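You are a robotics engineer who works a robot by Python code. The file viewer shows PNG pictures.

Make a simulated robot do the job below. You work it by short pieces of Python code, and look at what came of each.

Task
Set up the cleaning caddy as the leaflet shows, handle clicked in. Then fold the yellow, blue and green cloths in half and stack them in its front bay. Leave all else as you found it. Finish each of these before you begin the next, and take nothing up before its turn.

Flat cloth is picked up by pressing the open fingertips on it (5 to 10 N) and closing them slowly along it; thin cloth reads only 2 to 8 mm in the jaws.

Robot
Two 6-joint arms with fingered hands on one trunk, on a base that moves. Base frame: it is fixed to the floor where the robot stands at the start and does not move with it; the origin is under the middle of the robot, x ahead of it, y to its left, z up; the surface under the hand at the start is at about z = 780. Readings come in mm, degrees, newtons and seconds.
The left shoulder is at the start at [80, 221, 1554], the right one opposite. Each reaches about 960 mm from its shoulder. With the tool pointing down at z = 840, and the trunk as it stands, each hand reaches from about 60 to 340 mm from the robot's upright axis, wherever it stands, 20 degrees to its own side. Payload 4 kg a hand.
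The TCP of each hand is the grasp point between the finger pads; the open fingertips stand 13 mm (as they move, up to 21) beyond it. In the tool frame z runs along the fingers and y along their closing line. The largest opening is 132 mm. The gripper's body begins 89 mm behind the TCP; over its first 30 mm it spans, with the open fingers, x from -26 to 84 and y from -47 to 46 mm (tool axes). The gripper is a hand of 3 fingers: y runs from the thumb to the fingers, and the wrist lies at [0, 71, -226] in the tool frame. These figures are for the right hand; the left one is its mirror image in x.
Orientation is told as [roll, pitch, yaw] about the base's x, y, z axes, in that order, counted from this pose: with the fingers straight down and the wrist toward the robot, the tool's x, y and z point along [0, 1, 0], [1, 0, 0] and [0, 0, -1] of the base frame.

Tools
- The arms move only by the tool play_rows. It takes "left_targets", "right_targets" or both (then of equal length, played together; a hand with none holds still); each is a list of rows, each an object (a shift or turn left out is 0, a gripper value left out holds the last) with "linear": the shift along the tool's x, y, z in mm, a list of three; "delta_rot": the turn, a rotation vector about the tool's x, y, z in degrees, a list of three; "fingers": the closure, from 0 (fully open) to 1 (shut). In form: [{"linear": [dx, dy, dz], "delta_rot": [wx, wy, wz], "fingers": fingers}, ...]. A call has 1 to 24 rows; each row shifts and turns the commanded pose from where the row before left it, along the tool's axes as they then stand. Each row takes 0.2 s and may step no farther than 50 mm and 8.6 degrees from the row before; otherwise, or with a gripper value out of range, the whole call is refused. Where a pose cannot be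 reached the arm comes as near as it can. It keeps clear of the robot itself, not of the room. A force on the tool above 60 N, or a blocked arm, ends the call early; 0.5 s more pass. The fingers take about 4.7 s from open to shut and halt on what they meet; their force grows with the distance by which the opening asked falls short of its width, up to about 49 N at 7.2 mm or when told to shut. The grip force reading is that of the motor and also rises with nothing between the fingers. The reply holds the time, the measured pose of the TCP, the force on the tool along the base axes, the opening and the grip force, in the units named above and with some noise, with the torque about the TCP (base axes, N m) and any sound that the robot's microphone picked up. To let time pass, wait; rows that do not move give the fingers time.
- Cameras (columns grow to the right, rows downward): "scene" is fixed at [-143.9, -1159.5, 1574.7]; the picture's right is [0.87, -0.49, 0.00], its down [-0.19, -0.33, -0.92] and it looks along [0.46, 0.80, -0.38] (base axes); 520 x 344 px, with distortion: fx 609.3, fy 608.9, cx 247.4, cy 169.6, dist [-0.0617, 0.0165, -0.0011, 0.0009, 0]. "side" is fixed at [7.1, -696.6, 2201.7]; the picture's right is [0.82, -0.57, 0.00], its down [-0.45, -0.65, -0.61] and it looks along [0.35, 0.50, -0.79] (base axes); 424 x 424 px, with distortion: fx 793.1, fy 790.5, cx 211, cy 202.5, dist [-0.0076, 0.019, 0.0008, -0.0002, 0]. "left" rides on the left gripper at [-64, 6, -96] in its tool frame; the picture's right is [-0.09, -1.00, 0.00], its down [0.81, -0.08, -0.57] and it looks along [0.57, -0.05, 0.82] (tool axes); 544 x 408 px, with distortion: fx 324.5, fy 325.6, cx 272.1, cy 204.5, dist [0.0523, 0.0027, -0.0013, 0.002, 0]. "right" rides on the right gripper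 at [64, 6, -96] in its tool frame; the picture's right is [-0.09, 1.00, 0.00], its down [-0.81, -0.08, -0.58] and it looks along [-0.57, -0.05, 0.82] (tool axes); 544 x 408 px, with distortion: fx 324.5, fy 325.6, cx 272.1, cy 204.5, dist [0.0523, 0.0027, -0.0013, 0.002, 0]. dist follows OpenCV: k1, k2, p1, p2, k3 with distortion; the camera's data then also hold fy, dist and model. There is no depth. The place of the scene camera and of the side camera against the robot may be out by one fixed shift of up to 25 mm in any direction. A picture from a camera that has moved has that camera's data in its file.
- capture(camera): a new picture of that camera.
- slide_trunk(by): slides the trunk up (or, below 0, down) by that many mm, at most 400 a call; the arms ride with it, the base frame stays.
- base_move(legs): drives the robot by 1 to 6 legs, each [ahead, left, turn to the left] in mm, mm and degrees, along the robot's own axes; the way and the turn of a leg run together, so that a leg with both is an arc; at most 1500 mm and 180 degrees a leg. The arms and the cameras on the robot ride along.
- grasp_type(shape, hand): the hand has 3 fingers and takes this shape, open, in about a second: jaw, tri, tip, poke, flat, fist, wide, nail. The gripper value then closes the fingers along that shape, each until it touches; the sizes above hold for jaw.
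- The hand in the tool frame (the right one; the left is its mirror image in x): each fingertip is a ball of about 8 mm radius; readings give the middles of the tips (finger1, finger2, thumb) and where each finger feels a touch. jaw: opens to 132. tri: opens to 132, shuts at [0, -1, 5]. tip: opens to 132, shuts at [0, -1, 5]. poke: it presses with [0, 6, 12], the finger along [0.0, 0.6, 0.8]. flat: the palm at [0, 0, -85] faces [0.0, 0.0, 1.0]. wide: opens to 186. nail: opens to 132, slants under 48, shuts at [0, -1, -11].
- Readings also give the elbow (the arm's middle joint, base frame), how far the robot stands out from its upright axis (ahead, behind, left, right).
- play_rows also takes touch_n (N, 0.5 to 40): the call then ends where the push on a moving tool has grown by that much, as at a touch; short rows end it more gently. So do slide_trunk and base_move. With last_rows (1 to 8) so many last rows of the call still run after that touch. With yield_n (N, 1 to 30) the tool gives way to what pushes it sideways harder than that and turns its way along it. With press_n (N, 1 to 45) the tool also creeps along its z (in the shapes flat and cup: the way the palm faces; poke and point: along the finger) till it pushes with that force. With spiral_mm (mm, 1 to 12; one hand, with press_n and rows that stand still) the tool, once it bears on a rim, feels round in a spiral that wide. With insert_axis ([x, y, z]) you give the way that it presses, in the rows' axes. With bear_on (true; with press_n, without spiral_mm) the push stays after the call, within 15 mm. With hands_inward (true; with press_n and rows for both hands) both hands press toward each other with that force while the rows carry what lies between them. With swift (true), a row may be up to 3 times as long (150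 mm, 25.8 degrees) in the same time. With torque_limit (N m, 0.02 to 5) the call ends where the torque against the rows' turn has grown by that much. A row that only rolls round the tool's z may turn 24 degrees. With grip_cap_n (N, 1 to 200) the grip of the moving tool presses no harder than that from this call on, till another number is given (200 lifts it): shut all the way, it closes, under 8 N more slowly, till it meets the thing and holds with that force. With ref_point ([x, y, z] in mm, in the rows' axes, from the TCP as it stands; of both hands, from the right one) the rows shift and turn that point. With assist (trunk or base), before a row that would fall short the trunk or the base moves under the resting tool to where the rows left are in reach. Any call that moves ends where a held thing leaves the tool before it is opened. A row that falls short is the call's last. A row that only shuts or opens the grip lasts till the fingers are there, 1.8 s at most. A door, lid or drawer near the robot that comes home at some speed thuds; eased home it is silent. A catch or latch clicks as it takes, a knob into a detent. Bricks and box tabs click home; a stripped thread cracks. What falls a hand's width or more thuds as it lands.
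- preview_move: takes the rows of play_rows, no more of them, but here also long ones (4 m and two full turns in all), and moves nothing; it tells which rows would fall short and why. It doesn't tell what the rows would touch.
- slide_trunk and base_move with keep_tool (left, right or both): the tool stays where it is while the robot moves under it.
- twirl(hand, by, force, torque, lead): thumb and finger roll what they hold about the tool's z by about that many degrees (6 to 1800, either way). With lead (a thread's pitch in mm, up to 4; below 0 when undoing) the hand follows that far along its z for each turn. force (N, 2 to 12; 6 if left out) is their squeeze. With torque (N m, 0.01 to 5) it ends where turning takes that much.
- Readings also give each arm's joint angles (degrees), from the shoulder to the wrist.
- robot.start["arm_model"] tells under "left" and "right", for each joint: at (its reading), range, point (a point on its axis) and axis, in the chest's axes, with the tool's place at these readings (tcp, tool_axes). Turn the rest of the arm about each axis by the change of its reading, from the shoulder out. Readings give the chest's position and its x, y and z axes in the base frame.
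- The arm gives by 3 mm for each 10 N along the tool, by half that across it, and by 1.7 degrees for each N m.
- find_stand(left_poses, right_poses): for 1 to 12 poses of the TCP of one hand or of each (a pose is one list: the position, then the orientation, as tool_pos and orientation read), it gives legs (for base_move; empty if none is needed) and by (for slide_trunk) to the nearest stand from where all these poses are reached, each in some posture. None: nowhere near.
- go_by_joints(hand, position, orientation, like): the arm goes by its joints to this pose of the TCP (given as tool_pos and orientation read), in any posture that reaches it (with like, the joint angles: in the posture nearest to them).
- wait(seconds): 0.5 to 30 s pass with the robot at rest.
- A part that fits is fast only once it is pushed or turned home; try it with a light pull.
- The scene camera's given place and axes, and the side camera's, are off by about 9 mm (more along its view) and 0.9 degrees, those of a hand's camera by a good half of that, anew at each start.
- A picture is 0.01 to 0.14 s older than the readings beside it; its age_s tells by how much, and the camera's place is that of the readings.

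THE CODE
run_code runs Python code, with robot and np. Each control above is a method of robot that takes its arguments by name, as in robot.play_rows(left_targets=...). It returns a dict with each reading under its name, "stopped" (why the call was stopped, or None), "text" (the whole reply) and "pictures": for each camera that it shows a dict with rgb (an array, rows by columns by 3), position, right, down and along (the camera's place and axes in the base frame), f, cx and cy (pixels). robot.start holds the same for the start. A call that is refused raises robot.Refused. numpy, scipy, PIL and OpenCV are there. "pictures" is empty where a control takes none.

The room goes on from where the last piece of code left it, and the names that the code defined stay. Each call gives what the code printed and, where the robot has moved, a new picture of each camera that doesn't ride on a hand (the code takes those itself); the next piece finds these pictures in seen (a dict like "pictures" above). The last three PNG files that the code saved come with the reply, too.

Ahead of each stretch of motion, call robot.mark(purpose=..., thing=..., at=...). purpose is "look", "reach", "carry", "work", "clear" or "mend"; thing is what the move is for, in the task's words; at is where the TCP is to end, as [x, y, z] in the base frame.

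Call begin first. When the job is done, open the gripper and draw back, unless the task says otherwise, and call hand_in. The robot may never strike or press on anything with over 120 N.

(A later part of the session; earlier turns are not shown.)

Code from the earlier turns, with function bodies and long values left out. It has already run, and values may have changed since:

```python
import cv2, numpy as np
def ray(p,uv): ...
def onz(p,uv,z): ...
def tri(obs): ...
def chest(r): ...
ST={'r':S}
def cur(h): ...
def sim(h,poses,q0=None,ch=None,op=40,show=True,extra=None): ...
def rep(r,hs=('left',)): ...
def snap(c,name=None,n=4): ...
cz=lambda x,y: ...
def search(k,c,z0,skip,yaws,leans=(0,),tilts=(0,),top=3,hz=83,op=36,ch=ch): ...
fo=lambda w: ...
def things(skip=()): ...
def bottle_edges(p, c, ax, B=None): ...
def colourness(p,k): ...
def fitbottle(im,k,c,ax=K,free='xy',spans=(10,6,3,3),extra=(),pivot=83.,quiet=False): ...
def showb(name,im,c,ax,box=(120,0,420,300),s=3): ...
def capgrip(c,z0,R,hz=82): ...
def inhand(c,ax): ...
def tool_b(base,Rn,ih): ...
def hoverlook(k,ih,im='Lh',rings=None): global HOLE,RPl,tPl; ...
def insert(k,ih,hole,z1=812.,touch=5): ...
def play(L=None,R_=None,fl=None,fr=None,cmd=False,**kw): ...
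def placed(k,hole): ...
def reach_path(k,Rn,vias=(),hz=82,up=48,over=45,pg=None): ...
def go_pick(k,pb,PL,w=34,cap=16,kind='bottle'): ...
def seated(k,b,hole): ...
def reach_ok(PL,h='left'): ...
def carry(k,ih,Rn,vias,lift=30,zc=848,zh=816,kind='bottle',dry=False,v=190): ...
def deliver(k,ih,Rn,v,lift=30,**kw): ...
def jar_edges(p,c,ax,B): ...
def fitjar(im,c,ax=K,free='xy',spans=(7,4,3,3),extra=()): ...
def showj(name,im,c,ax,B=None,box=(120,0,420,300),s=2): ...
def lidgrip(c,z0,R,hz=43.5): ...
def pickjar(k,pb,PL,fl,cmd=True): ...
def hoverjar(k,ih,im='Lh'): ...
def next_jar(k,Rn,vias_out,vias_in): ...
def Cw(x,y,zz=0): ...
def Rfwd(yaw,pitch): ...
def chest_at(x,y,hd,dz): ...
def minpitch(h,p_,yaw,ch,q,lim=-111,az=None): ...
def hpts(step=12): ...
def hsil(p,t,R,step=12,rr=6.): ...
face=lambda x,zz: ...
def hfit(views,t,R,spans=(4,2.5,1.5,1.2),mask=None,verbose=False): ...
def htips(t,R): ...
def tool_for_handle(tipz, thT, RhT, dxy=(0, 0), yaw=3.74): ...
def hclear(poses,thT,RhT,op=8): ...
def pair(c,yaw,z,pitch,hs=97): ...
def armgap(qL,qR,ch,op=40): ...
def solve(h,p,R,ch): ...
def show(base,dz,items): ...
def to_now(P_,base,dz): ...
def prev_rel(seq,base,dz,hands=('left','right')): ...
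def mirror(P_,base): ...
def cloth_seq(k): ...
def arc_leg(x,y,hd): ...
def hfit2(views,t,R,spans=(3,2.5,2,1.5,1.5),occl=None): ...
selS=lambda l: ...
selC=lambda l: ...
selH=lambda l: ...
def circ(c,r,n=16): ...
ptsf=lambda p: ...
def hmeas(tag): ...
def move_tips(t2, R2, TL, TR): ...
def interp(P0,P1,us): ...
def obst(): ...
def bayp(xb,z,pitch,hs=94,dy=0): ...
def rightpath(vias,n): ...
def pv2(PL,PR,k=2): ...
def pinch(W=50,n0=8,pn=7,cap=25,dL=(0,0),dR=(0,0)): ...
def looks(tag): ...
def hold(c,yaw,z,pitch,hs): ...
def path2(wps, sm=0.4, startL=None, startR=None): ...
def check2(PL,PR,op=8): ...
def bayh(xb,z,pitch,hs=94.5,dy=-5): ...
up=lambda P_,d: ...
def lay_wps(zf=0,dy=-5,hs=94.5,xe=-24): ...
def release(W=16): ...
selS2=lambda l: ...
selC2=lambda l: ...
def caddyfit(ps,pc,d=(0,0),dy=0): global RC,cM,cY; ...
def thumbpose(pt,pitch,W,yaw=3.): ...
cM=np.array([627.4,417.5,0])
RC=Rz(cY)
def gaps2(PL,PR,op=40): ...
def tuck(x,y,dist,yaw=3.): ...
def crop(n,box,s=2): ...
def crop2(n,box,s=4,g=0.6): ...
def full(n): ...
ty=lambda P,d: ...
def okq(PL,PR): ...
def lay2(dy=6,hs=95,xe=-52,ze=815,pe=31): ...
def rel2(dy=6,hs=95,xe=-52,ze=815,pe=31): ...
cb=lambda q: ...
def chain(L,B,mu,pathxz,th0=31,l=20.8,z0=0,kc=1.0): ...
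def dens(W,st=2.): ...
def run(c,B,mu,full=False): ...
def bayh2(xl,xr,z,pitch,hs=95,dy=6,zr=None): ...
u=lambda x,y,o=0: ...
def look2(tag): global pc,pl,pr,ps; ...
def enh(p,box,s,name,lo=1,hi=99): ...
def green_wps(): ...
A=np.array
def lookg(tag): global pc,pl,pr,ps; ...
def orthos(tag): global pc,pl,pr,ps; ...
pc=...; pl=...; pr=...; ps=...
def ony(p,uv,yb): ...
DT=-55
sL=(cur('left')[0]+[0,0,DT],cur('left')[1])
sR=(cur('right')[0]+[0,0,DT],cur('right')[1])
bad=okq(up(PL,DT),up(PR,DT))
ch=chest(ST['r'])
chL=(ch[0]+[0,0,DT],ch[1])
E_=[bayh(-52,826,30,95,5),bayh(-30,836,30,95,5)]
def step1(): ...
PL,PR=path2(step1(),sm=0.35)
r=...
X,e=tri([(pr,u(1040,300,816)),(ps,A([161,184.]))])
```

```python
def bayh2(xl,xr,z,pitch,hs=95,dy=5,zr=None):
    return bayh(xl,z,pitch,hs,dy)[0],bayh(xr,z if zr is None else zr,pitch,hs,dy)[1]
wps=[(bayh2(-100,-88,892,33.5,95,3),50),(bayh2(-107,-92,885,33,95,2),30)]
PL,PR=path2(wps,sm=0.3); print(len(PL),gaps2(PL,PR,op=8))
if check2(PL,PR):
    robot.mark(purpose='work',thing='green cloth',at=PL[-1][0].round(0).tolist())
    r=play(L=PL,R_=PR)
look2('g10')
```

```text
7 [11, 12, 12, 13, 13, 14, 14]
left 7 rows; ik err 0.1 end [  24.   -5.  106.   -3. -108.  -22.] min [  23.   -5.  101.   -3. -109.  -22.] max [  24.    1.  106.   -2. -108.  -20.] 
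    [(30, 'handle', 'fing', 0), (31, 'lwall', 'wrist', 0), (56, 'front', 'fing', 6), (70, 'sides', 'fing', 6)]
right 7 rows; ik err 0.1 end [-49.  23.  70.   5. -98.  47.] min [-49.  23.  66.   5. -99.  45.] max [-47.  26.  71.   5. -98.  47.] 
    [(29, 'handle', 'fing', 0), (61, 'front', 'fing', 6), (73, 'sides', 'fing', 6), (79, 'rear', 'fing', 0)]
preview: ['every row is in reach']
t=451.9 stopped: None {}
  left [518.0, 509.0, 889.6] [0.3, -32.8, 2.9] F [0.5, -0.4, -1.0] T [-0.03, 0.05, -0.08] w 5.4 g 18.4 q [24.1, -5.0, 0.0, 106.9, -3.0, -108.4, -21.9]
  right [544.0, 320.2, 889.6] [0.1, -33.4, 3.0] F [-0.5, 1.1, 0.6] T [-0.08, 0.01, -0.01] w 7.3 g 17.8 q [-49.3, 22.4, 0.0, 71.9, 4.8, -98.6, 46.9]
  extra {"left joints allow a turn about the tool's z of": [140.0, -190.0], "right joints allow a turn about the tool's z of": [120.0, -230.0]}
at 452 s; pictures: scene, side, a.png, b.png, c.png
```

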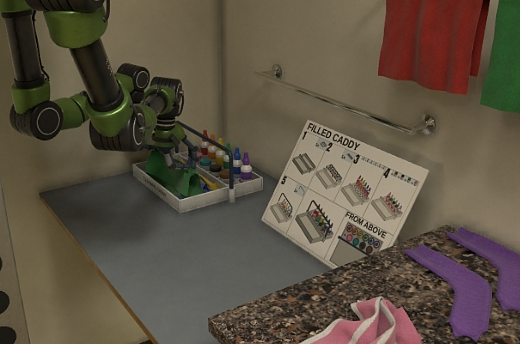

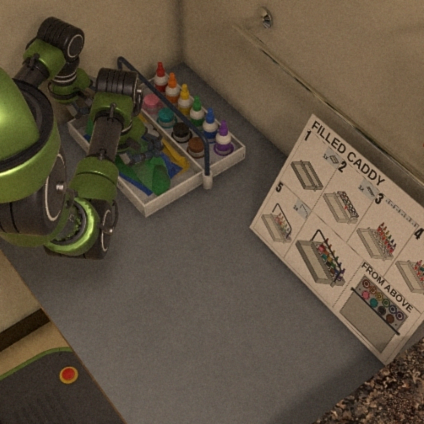

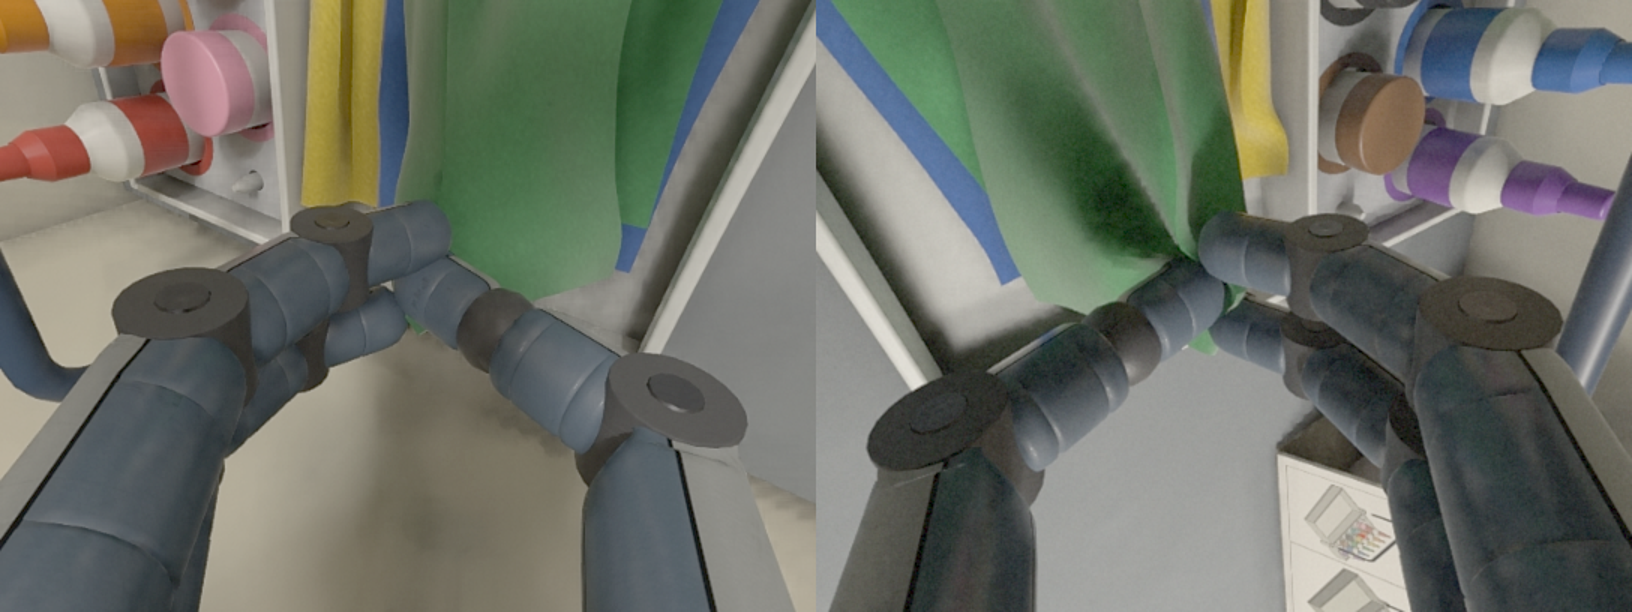

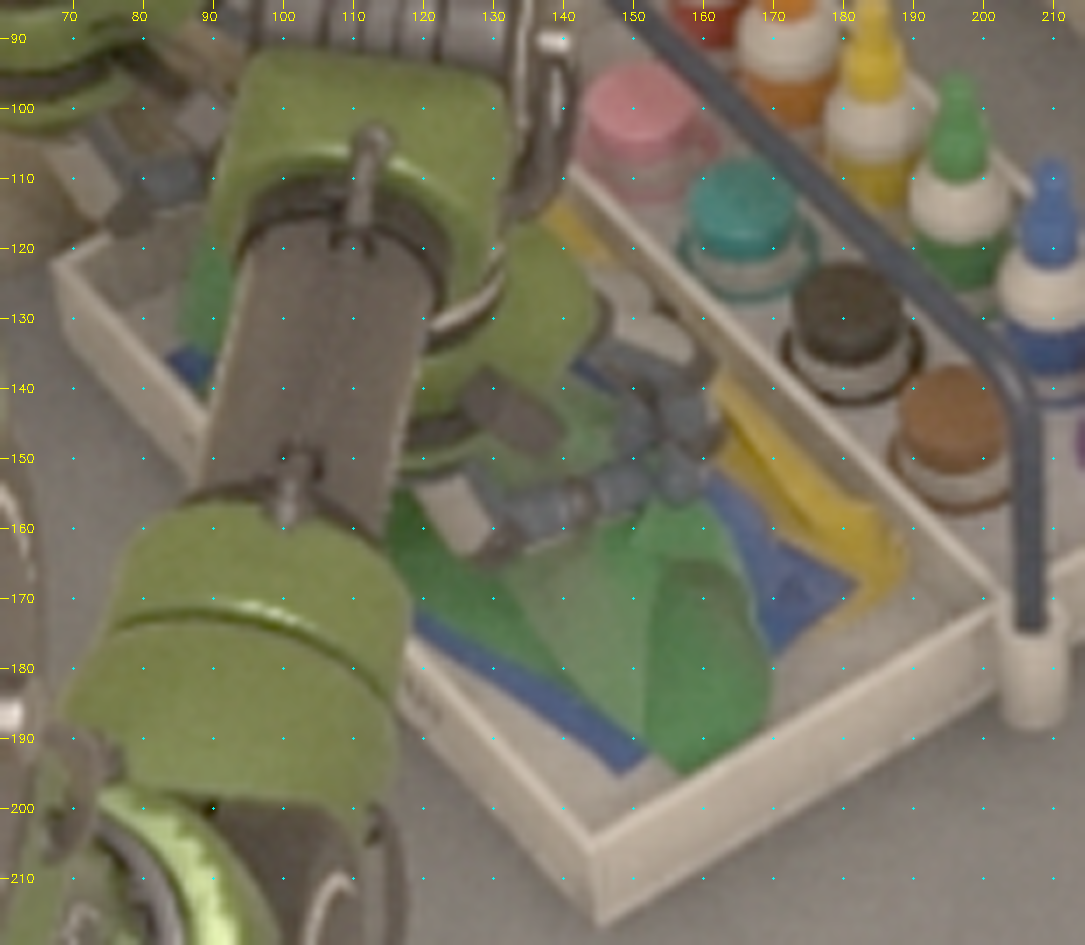

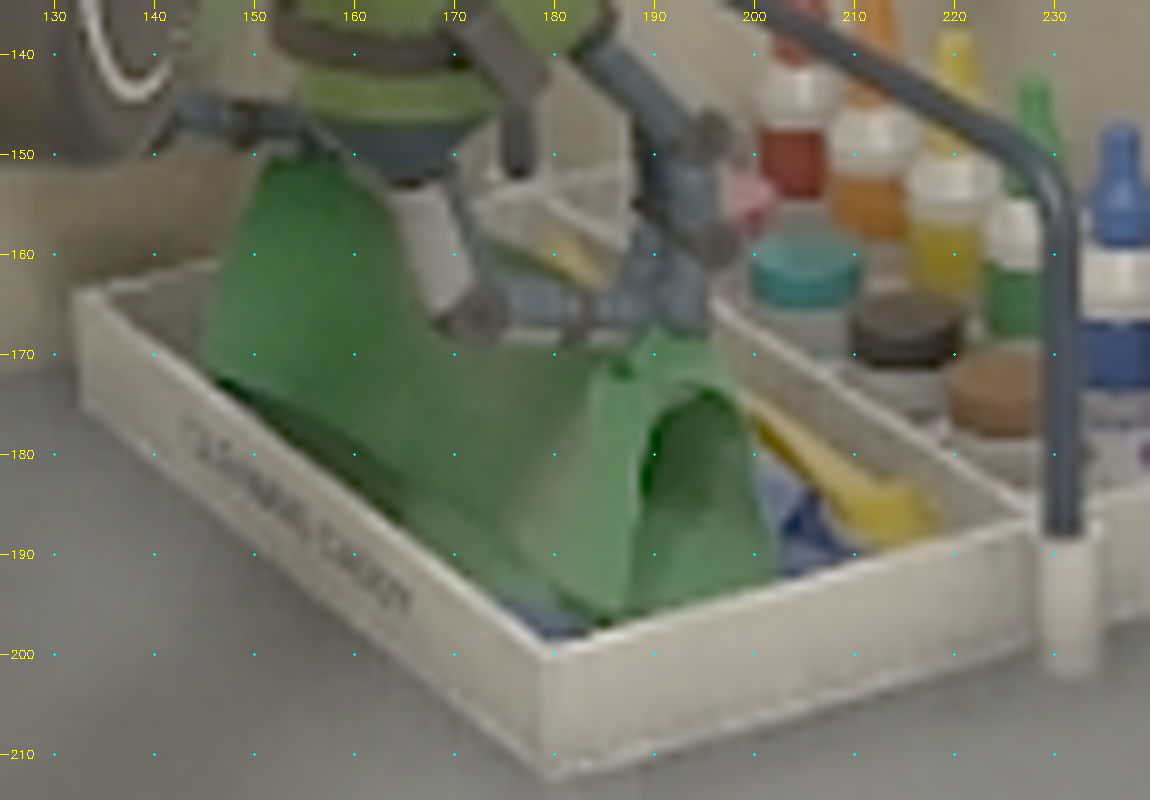

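```python
wps=[(bayh2(-99,-87,866,32,95,2),40),(bayh2(-81,-70,843,31,95,2,zr=846),45),(bayh2(-63,-52,826,30,95,2,zr=833),35)]
PL,PR=path2(wps,sm=0.3); print(len(PL),gaps2(PL,PR,op=8))
if check2(PL,PR):
    robot.mark(purpose='work',thing='green cloth',at=PL[-1][0].round(0).tolist())
    r=play(L=PL,R_=PR)
look2('g11')
```

```text
11 [14, 14, 13, 13, 13, 13, 13, 13, 13, 14, 14]
left 11 rows; ik err 0.1 end [  21.    4.   88.   -3. -101.  -19.] min [  21.   -4.   88.   -3. -108.  -22.] max [  24.    4.  105.   -3. -101.  -19.] 
    [(27, 'front', 'fing', 7), (33, 'lwall', 'wrist', 9), (35, 'rear', 'fing', 10), (37, 'sides', 'fing', 9)]
right 11 rows; ik err 0.2 end [-45.  33.  47.   7. -87.  41.] min [-49.  23.  47.   5. -98.  41.] max [-45.  33.  70.   7. -87.  47.] 
    [(26, 'handle', 'fing', 9), (27, 'rear', 'fing', 10), (37, 'front', 'fing', 6), (42, 'sides', 'fing', 10)]
preview: ['every row is in reach']
t=455.4 stopped: None {}
  left [562.2, 511.0, 830.1] [-0.4, -30.2, 3.3] F [-0.3, -0.1, 0.2] T [-0.08, 0.0, -0.09] w 5.4 g 17.3 q [21.5, 2.8, 0.0, 88.9, -2.9, -101.0, -18.9]
  right [582.7, 321.8, 837.4] [-0.1, -29.6, 3.5] F [-0.2, 0.9, -0.1] T [-0.04, -0.01, -0.01] w 7.3 g 18.3 q [-45.3, 31.6, 0.0, 49.1, 6.8, -88.3, 41.3]
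  extra {"left joints allow a turn about the tool's z of": [140.0, -190.0], "right joints allow a turn about the tool's z of": [110.0, -220.0]}
at 455 s; pictures: scene, side, a.png, b.png, c.png
```

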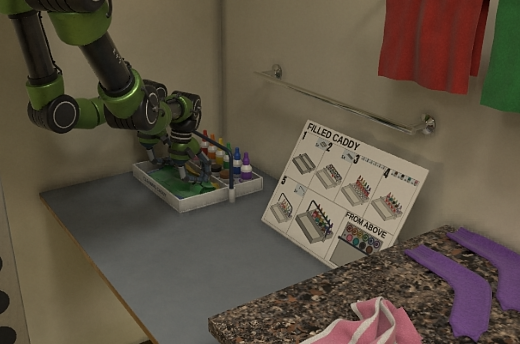

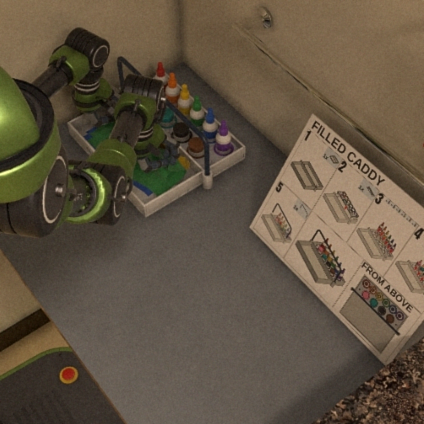

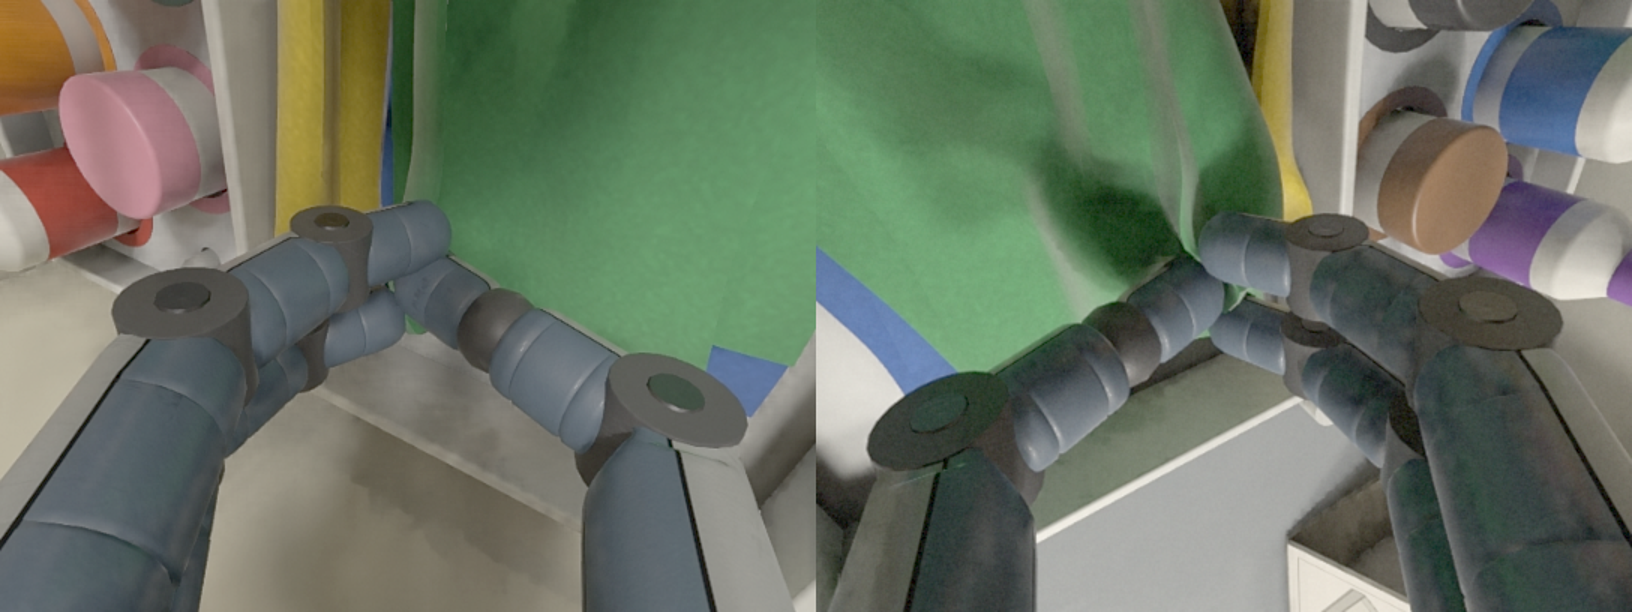

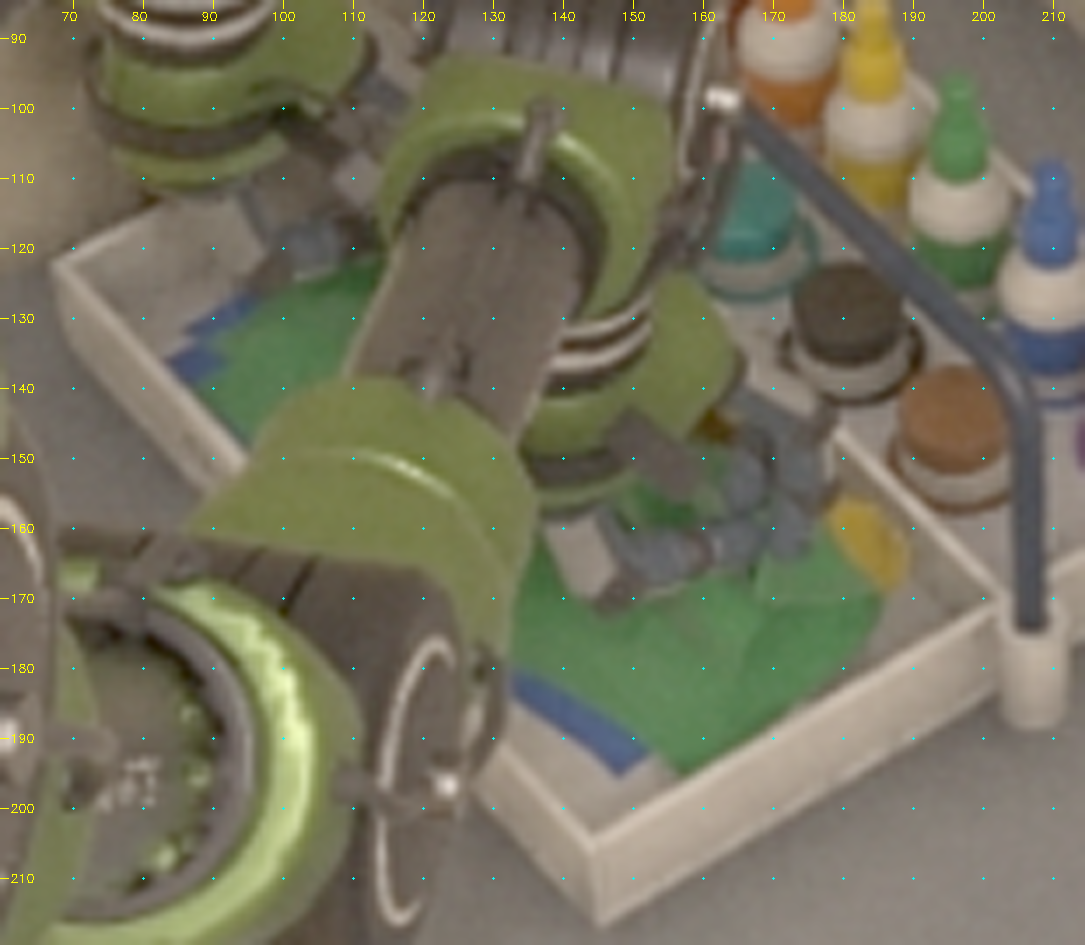

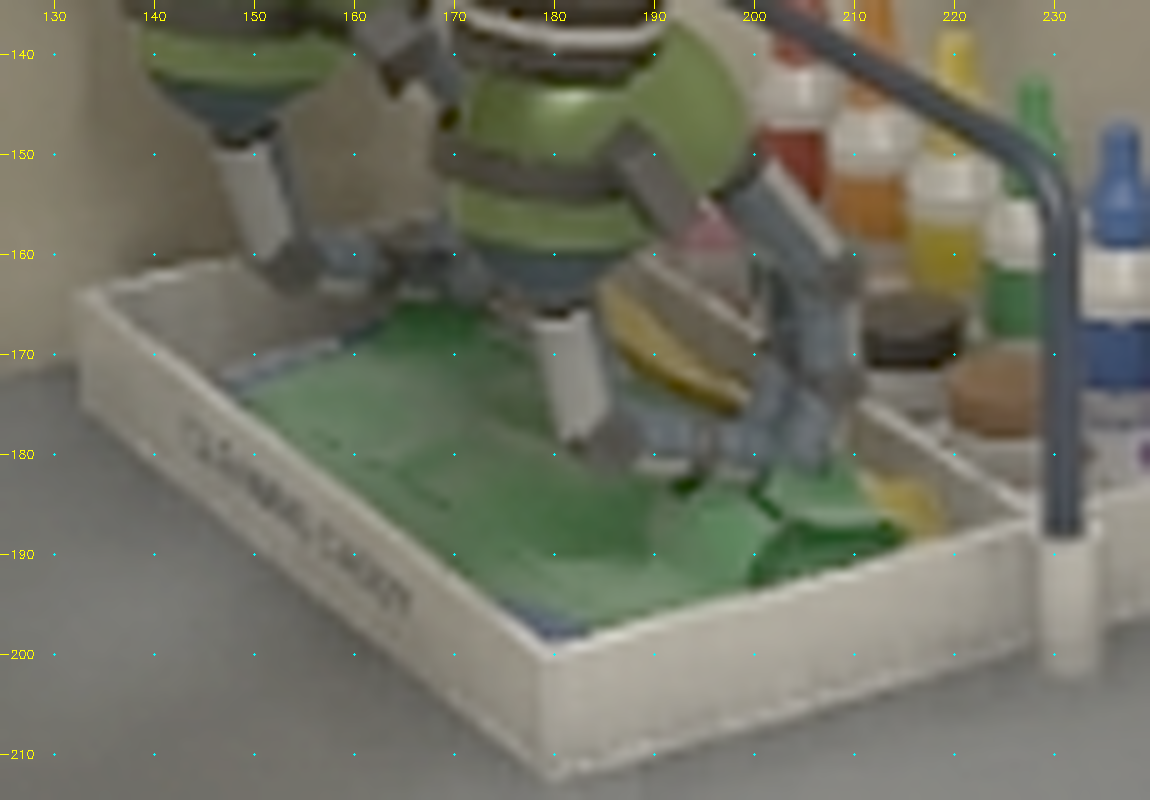

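```python
print('near L',[cb(onz(pl,u(*q),798)) for q in[(712,350),(740,250)]],'far L',cb(onz(pl,u(792,368),794)))
wps=[(bayh2(-61,-51,829,30,95,2,zr=836),7),(bayh2(-46,-44,838,30,95,2,zr=845),25),(bayh2(-54,-52,858,32,95,2,zr=862),45),(bayh2(-110,-106,895,34,95,2),90)]
PL,PR=path2(wps,sm=0.2); print(len(PL))
sim('left',PL,op=24,extra=obst()); sim('right',PR,op=24,extra=obst()); bad=okq(PL,PR); print(bad)
```

```text
near L [array([-130.,  105.,  798.]), array([-125.,   80.,  798.])] far L [-146.  105.  794.]
14
left 14 rows; ik err 0.3 end [  25.   -5.  108.   -2. -109.  -22.] min [  21.   -5.   87.   -3. -109.  -22.] max [  25.    6.  108.   -2. -101.  -18.] 
    [(12, 'handle', 'fing', 7), (24, 'rear', 'fing', 5), (28, 'front', 'fing', 0), (32, 'lwall', 'wrist', 0)]
right 14 rows; ik err 0.3 end [ -51.   21.   75.    5. -100.   48.] min [ -51.   21.   47.    5. -100.   41.] max [-45.  33.  75.   7. -88.  48.] 
    [(8, 'handle', 'fing', 7), (25, 'rear', 'fing', 0), (41, 'front', 'fing', 0), (44, 'sides', 'fing', 0)]
[]
at 455 s; pictures: scene, side
```

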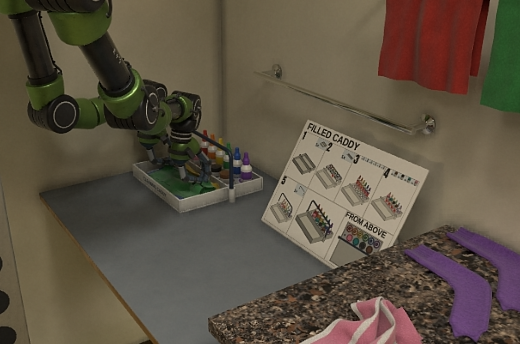

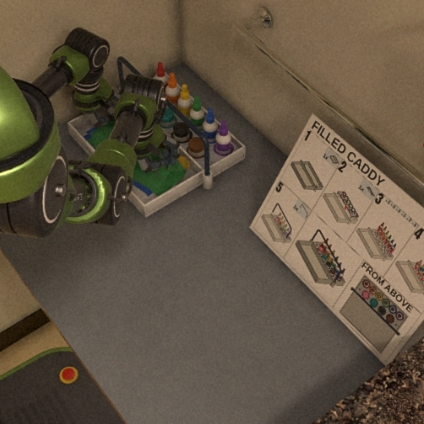

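```python
wps=[(bayh2(-61,-52,829,30,95,2,zr=836),7),(bayh2(-50,-50,838,31,95,2,zr=845),22),(bayh2(-59,-59,858,33,95,2,zr=862),45),(bayh2(-112,-108,895,34,95,2),90)]
PL,PR=path2(wps,sm=0.2); print(len(PL))
if check2(PL,PR,op=22):
    robot.mark(purpose='clear',thing='green cloth',at=PL[-1][0].round(0).tolist())
    r=play(L=PL,R_=PR,fl=fo(22),fr=fo(22))
look2('g12')
```

```text
13
left 13 rows; ik err 0.2 end [  25.   -6.  109.   -2. -109.  -22.] min [  21.   -6.   88.   -3. -109.  -22.] max [  25.    5.  109.   -2. -101.  -18.] 
    [(17, 'handle', 'fing', 6), (27, 'rear', 'fing', 4), (29, 'front', 'fing', 0), (32, 'lwall', 'wrist', 0)]
right 13 rows; ik err 0.2 end [ -51.   21.   76.    5. -100.   48.] min [ -51.   21.   47.    5. -100.   41.] max [-45.  33.  76.   7. -88.  48.] 
    [(14, 'handle', 'fing', 6), (25, 'rear', 'fing', 0), (41, 'front', 'fing', 0), (44, 'sides', 'fing', 0)]
preview: ['every row is in reach']
t=458.5 stopped: None {}
  left [512.5, 507.9, 899.0] [0.3, -33.7, 2.9] F [0.7, -0.1, -0.9] T [-0.03, 0.1, -0.1] w 21.0 g 0.1 q [24.5, -6.2, 0.0, 109.5, -2.7, -108.8, -22.3]
  right [527.5, 318.8, 899.5] [-0.2, -33.9, 3.2] F [0.1, 0.6, -0.6] T [-0.05, -0.01, -0.01] w 21.8 g 0.0 q [-50.8, 20.3, 0.0, 76.6, 4.5, -101.0, 48.5]
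  extra {"left joints allow a turn about the tool's z of": [130.0, -190.0], "right joints allow a turn about the tool's z of": [120.0, -230.0]}
at 459 s; pictures: scene, side, a.png, b.png, c.png
```

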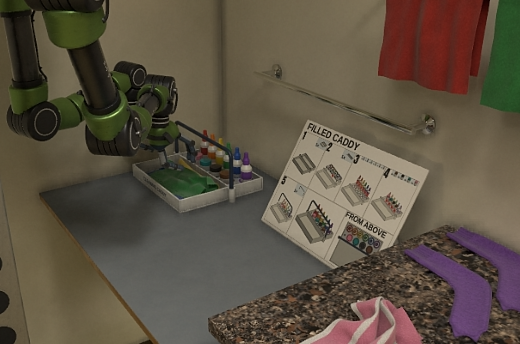

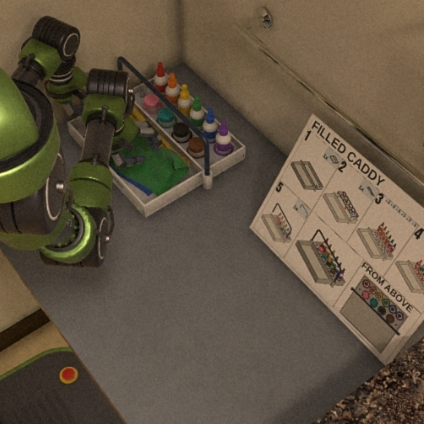

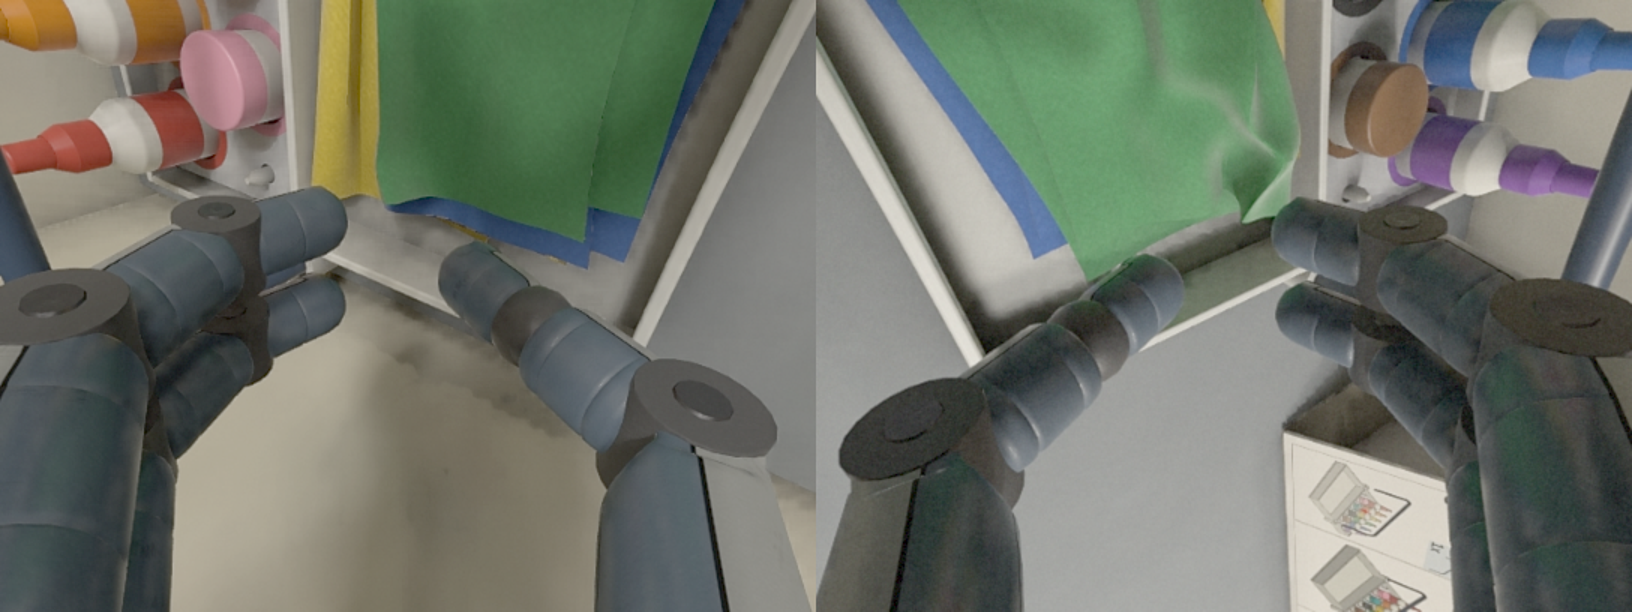

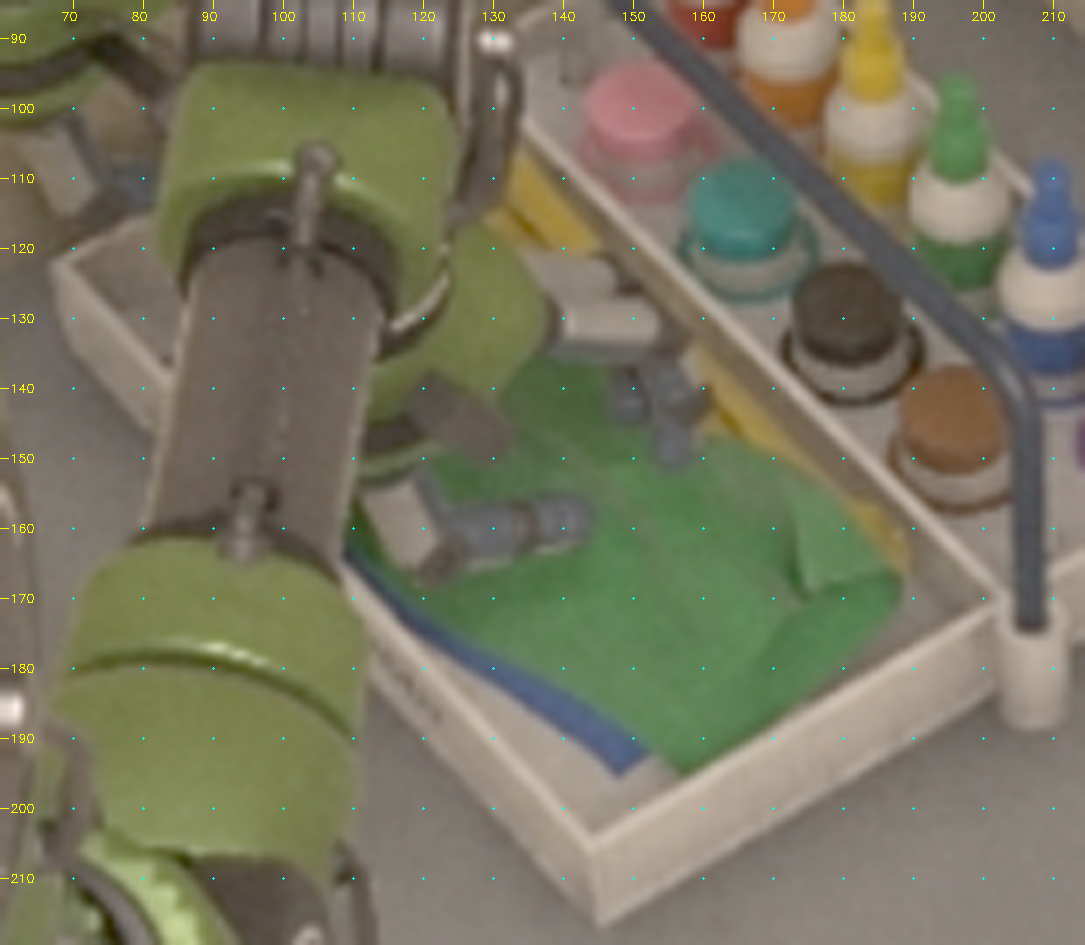

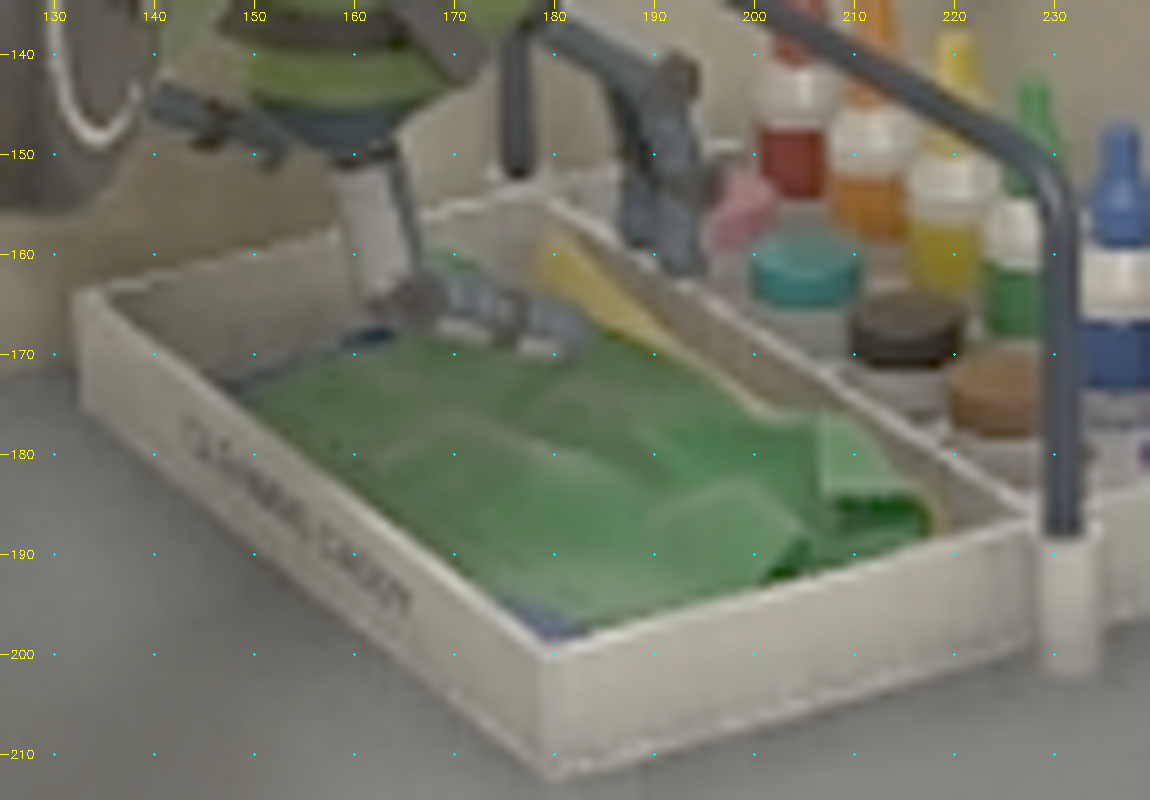

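```python
pl=snap('left','Lg12',8); pr=snap('right','Rg12',8); ps=snap('side','sideg12',8); pc=snap('scene','sceneg12',8)
print('upL',cb(onz(pl,u(584,242),799)),'loL',cb(onz(pl,u(642,217),794)),'foldL',[cb(onz(pl,u(385,205),z)) for z in(810,820)])
enh(pr,(130,0,350,210),5,'a.png'); enh(pc,(170,162,228,202),20,'b.png',hi=85); enh(ps,(140,140,200,200),18,'c.png',hi=85)
```

```text
upL [-133.  119.  799.] loL [-148.  105.  794.] foldL [array([-47., 127., 810.]), array([-54., 121., 820.])]
at 459 s; pictures: a.png, b.png, c.png
```

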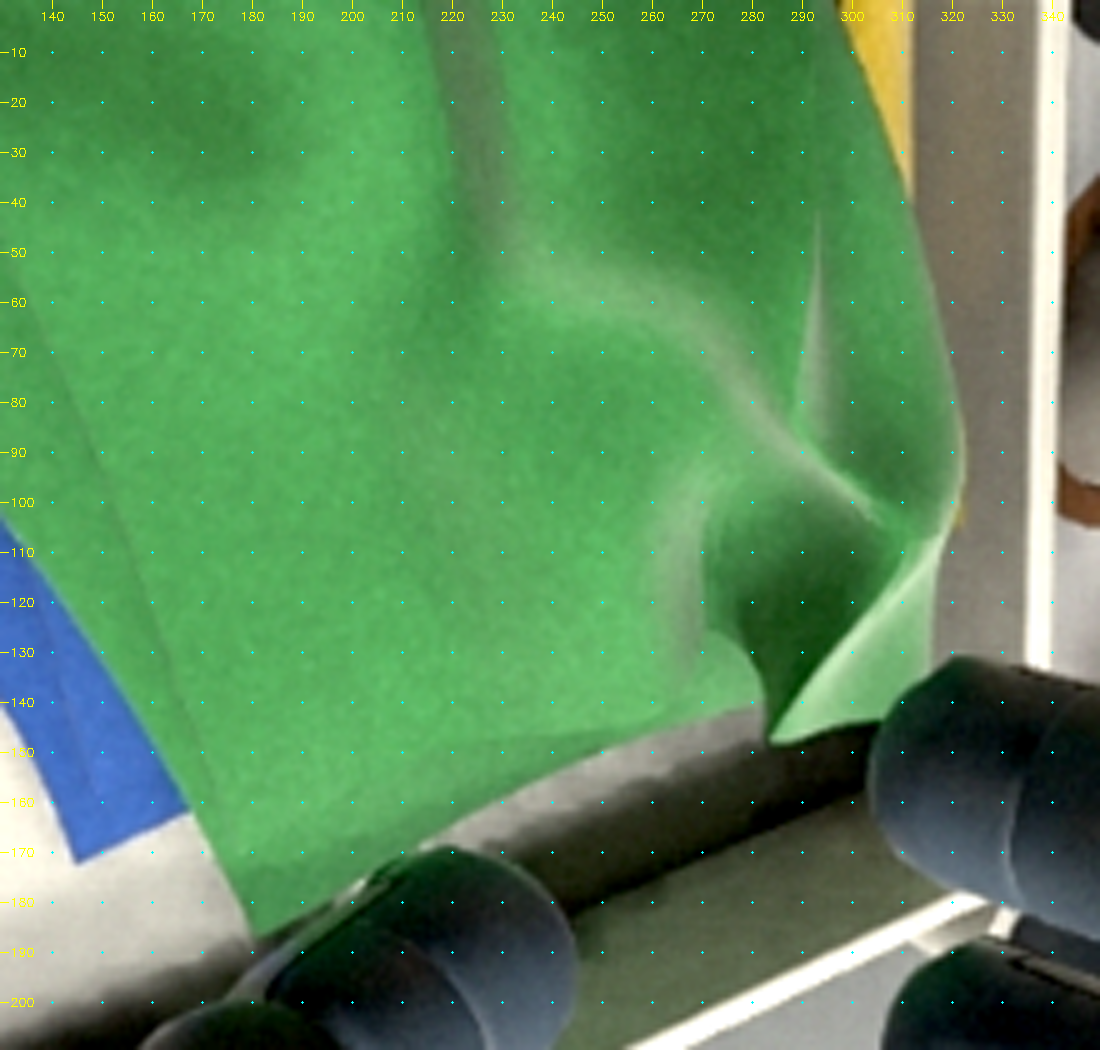

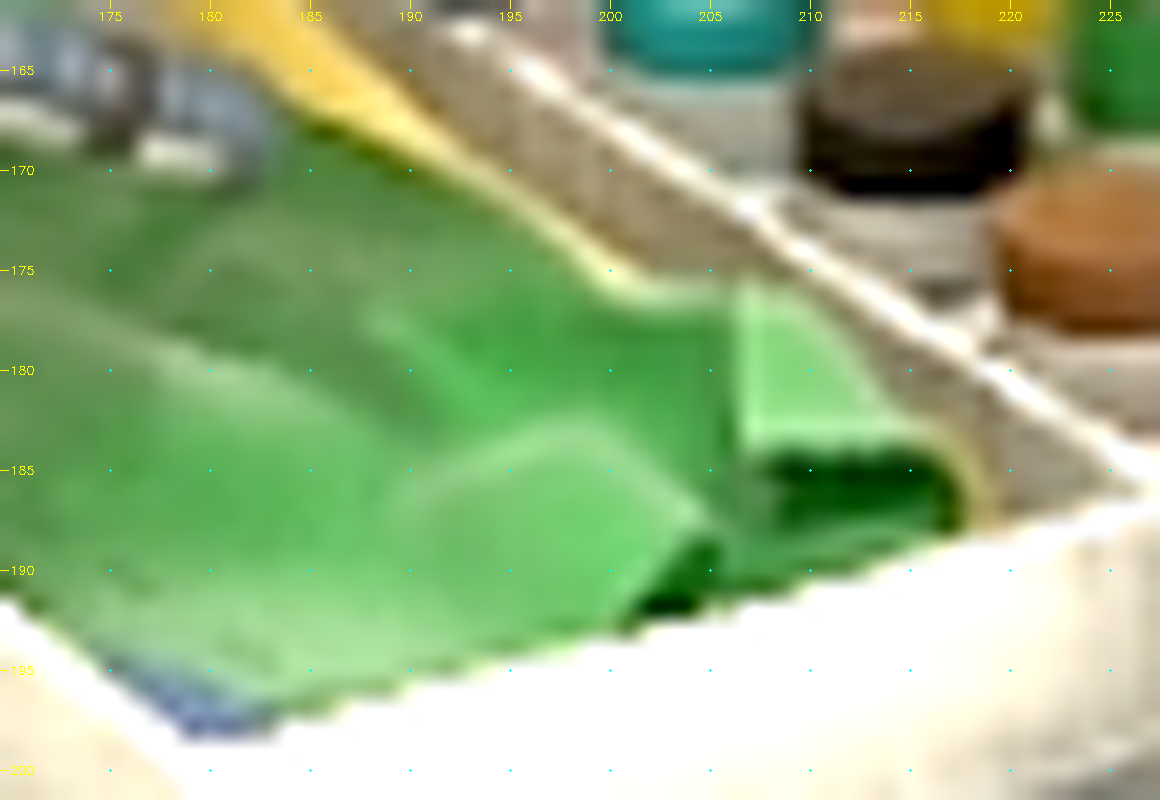

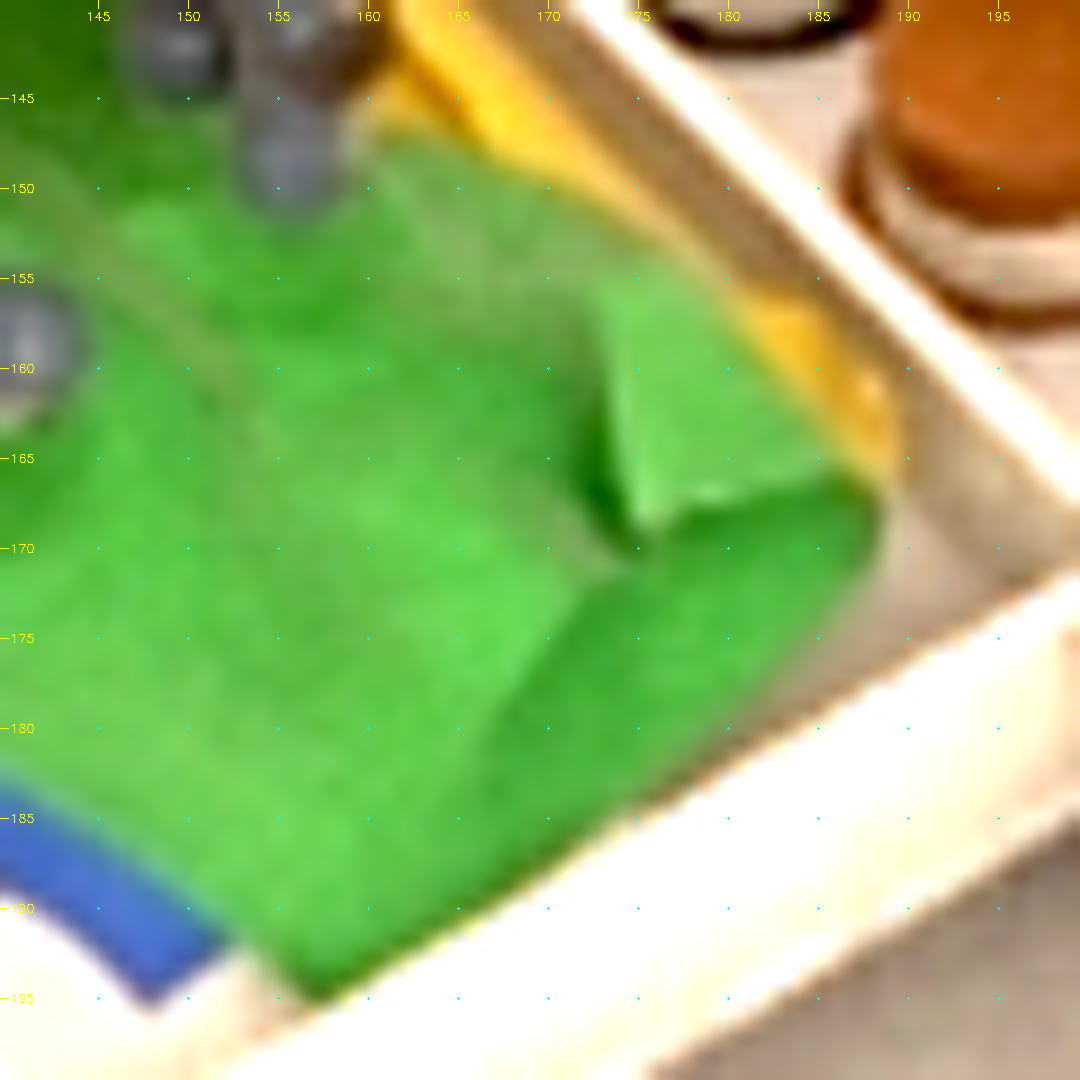

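```python
for nm,obs in [('tip',[(pr,A([284,148.])),(pc,A([207,183.7])),(ps,A([175.5,168.5]))]),('top',[(pc,A([206.7,175.8])),(ps,A([173,155.]))]),('top2',[(pr,A([316,108.])),(pc,A([206.7,175.8])),(ps,A([173,155.]))]),('front',[(pc,A([217.3,185.5])),(ps,A([188.3,167.5]))]),('hump',[(pr,A([272,126.])),(pc,A([205,188.])),(ps,A([173.5,171.]))])]:
    X,e=tri(obs); print(nm,cb(X),e)
print('loR',cb(onz(pr,A([181,187.]),789)),'upR',cb(onz(pr,A([176,168.]),796)),'up mid',cb(onz(pr,A([137,60.]),799)),'lo mid',cb(onz(pr,A([130,103.]),795)))
caddyfit(ps,pc) if False else None
```

```text
tip [ -50. -119.  826.] [0.95, 0.31, 0.45]
top [-37. -94. 840.] [0.06, 0.07]
top2 [-37. -94. 840.] [0.89, 0.05, 0.18]
front [ -22. -129.  818.] [0.11, 0.14]
hump [ -50. -109.  810.] [3.13, 0.77, 0.75]
loR [-110. -139.  789.] upR [-112. -121.  796.] up mid [-115.  -59.  799.] lo mid [-124.  -78.  795.]
at 459 s; pictures: none, as the robot has not moved
```

```python
def onplane(p,uv,p2,uva,uvb):
    n_=np.cross(ray(p2,A(uva,float))[0],ray(p2,A(uvb,float))[0]); d=ray(p,A(uv,float))[0]; o=p['position']
    return o+d*((p2['position']-o)@n_)/(d@n_)
for uv in[(168,160),(171,161),(183,167),(187,169)]: print(uv,cb(onplane(pc,uv,pl,u(377,0),u(378,170))))
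for uv in[(192,171.3),(197,174.3),(201,176.3)]: print(uv,cb(onplane(pc,uv,pr,(297,0),(317,60))))
enh(pl,(200,0,480,200),4,'a.png',hi=92); enh(pc,(140,150,228,202),13,'b.png',hi=85)
print(((pl['position']-cM)@RC).round(0),((pr['position']-cM)@RC).round(0))
```

```text
(168, 160) [-46. 144. 812.]
(171, 161) [-49. 117. 819.]
(183, 167) [-49.  34. 826.]
(187, 169) [-49.   8. 829.]
(192, 171.3) [-49. -24. 833.]
(197, 174.3) [-38. -35. 824.]
(201, 176.3) [-30. -46. 819.]
[-161.   35.  980.] [-154.  -29.  981.]
at 459 s; pictures: a.png, b.png
```

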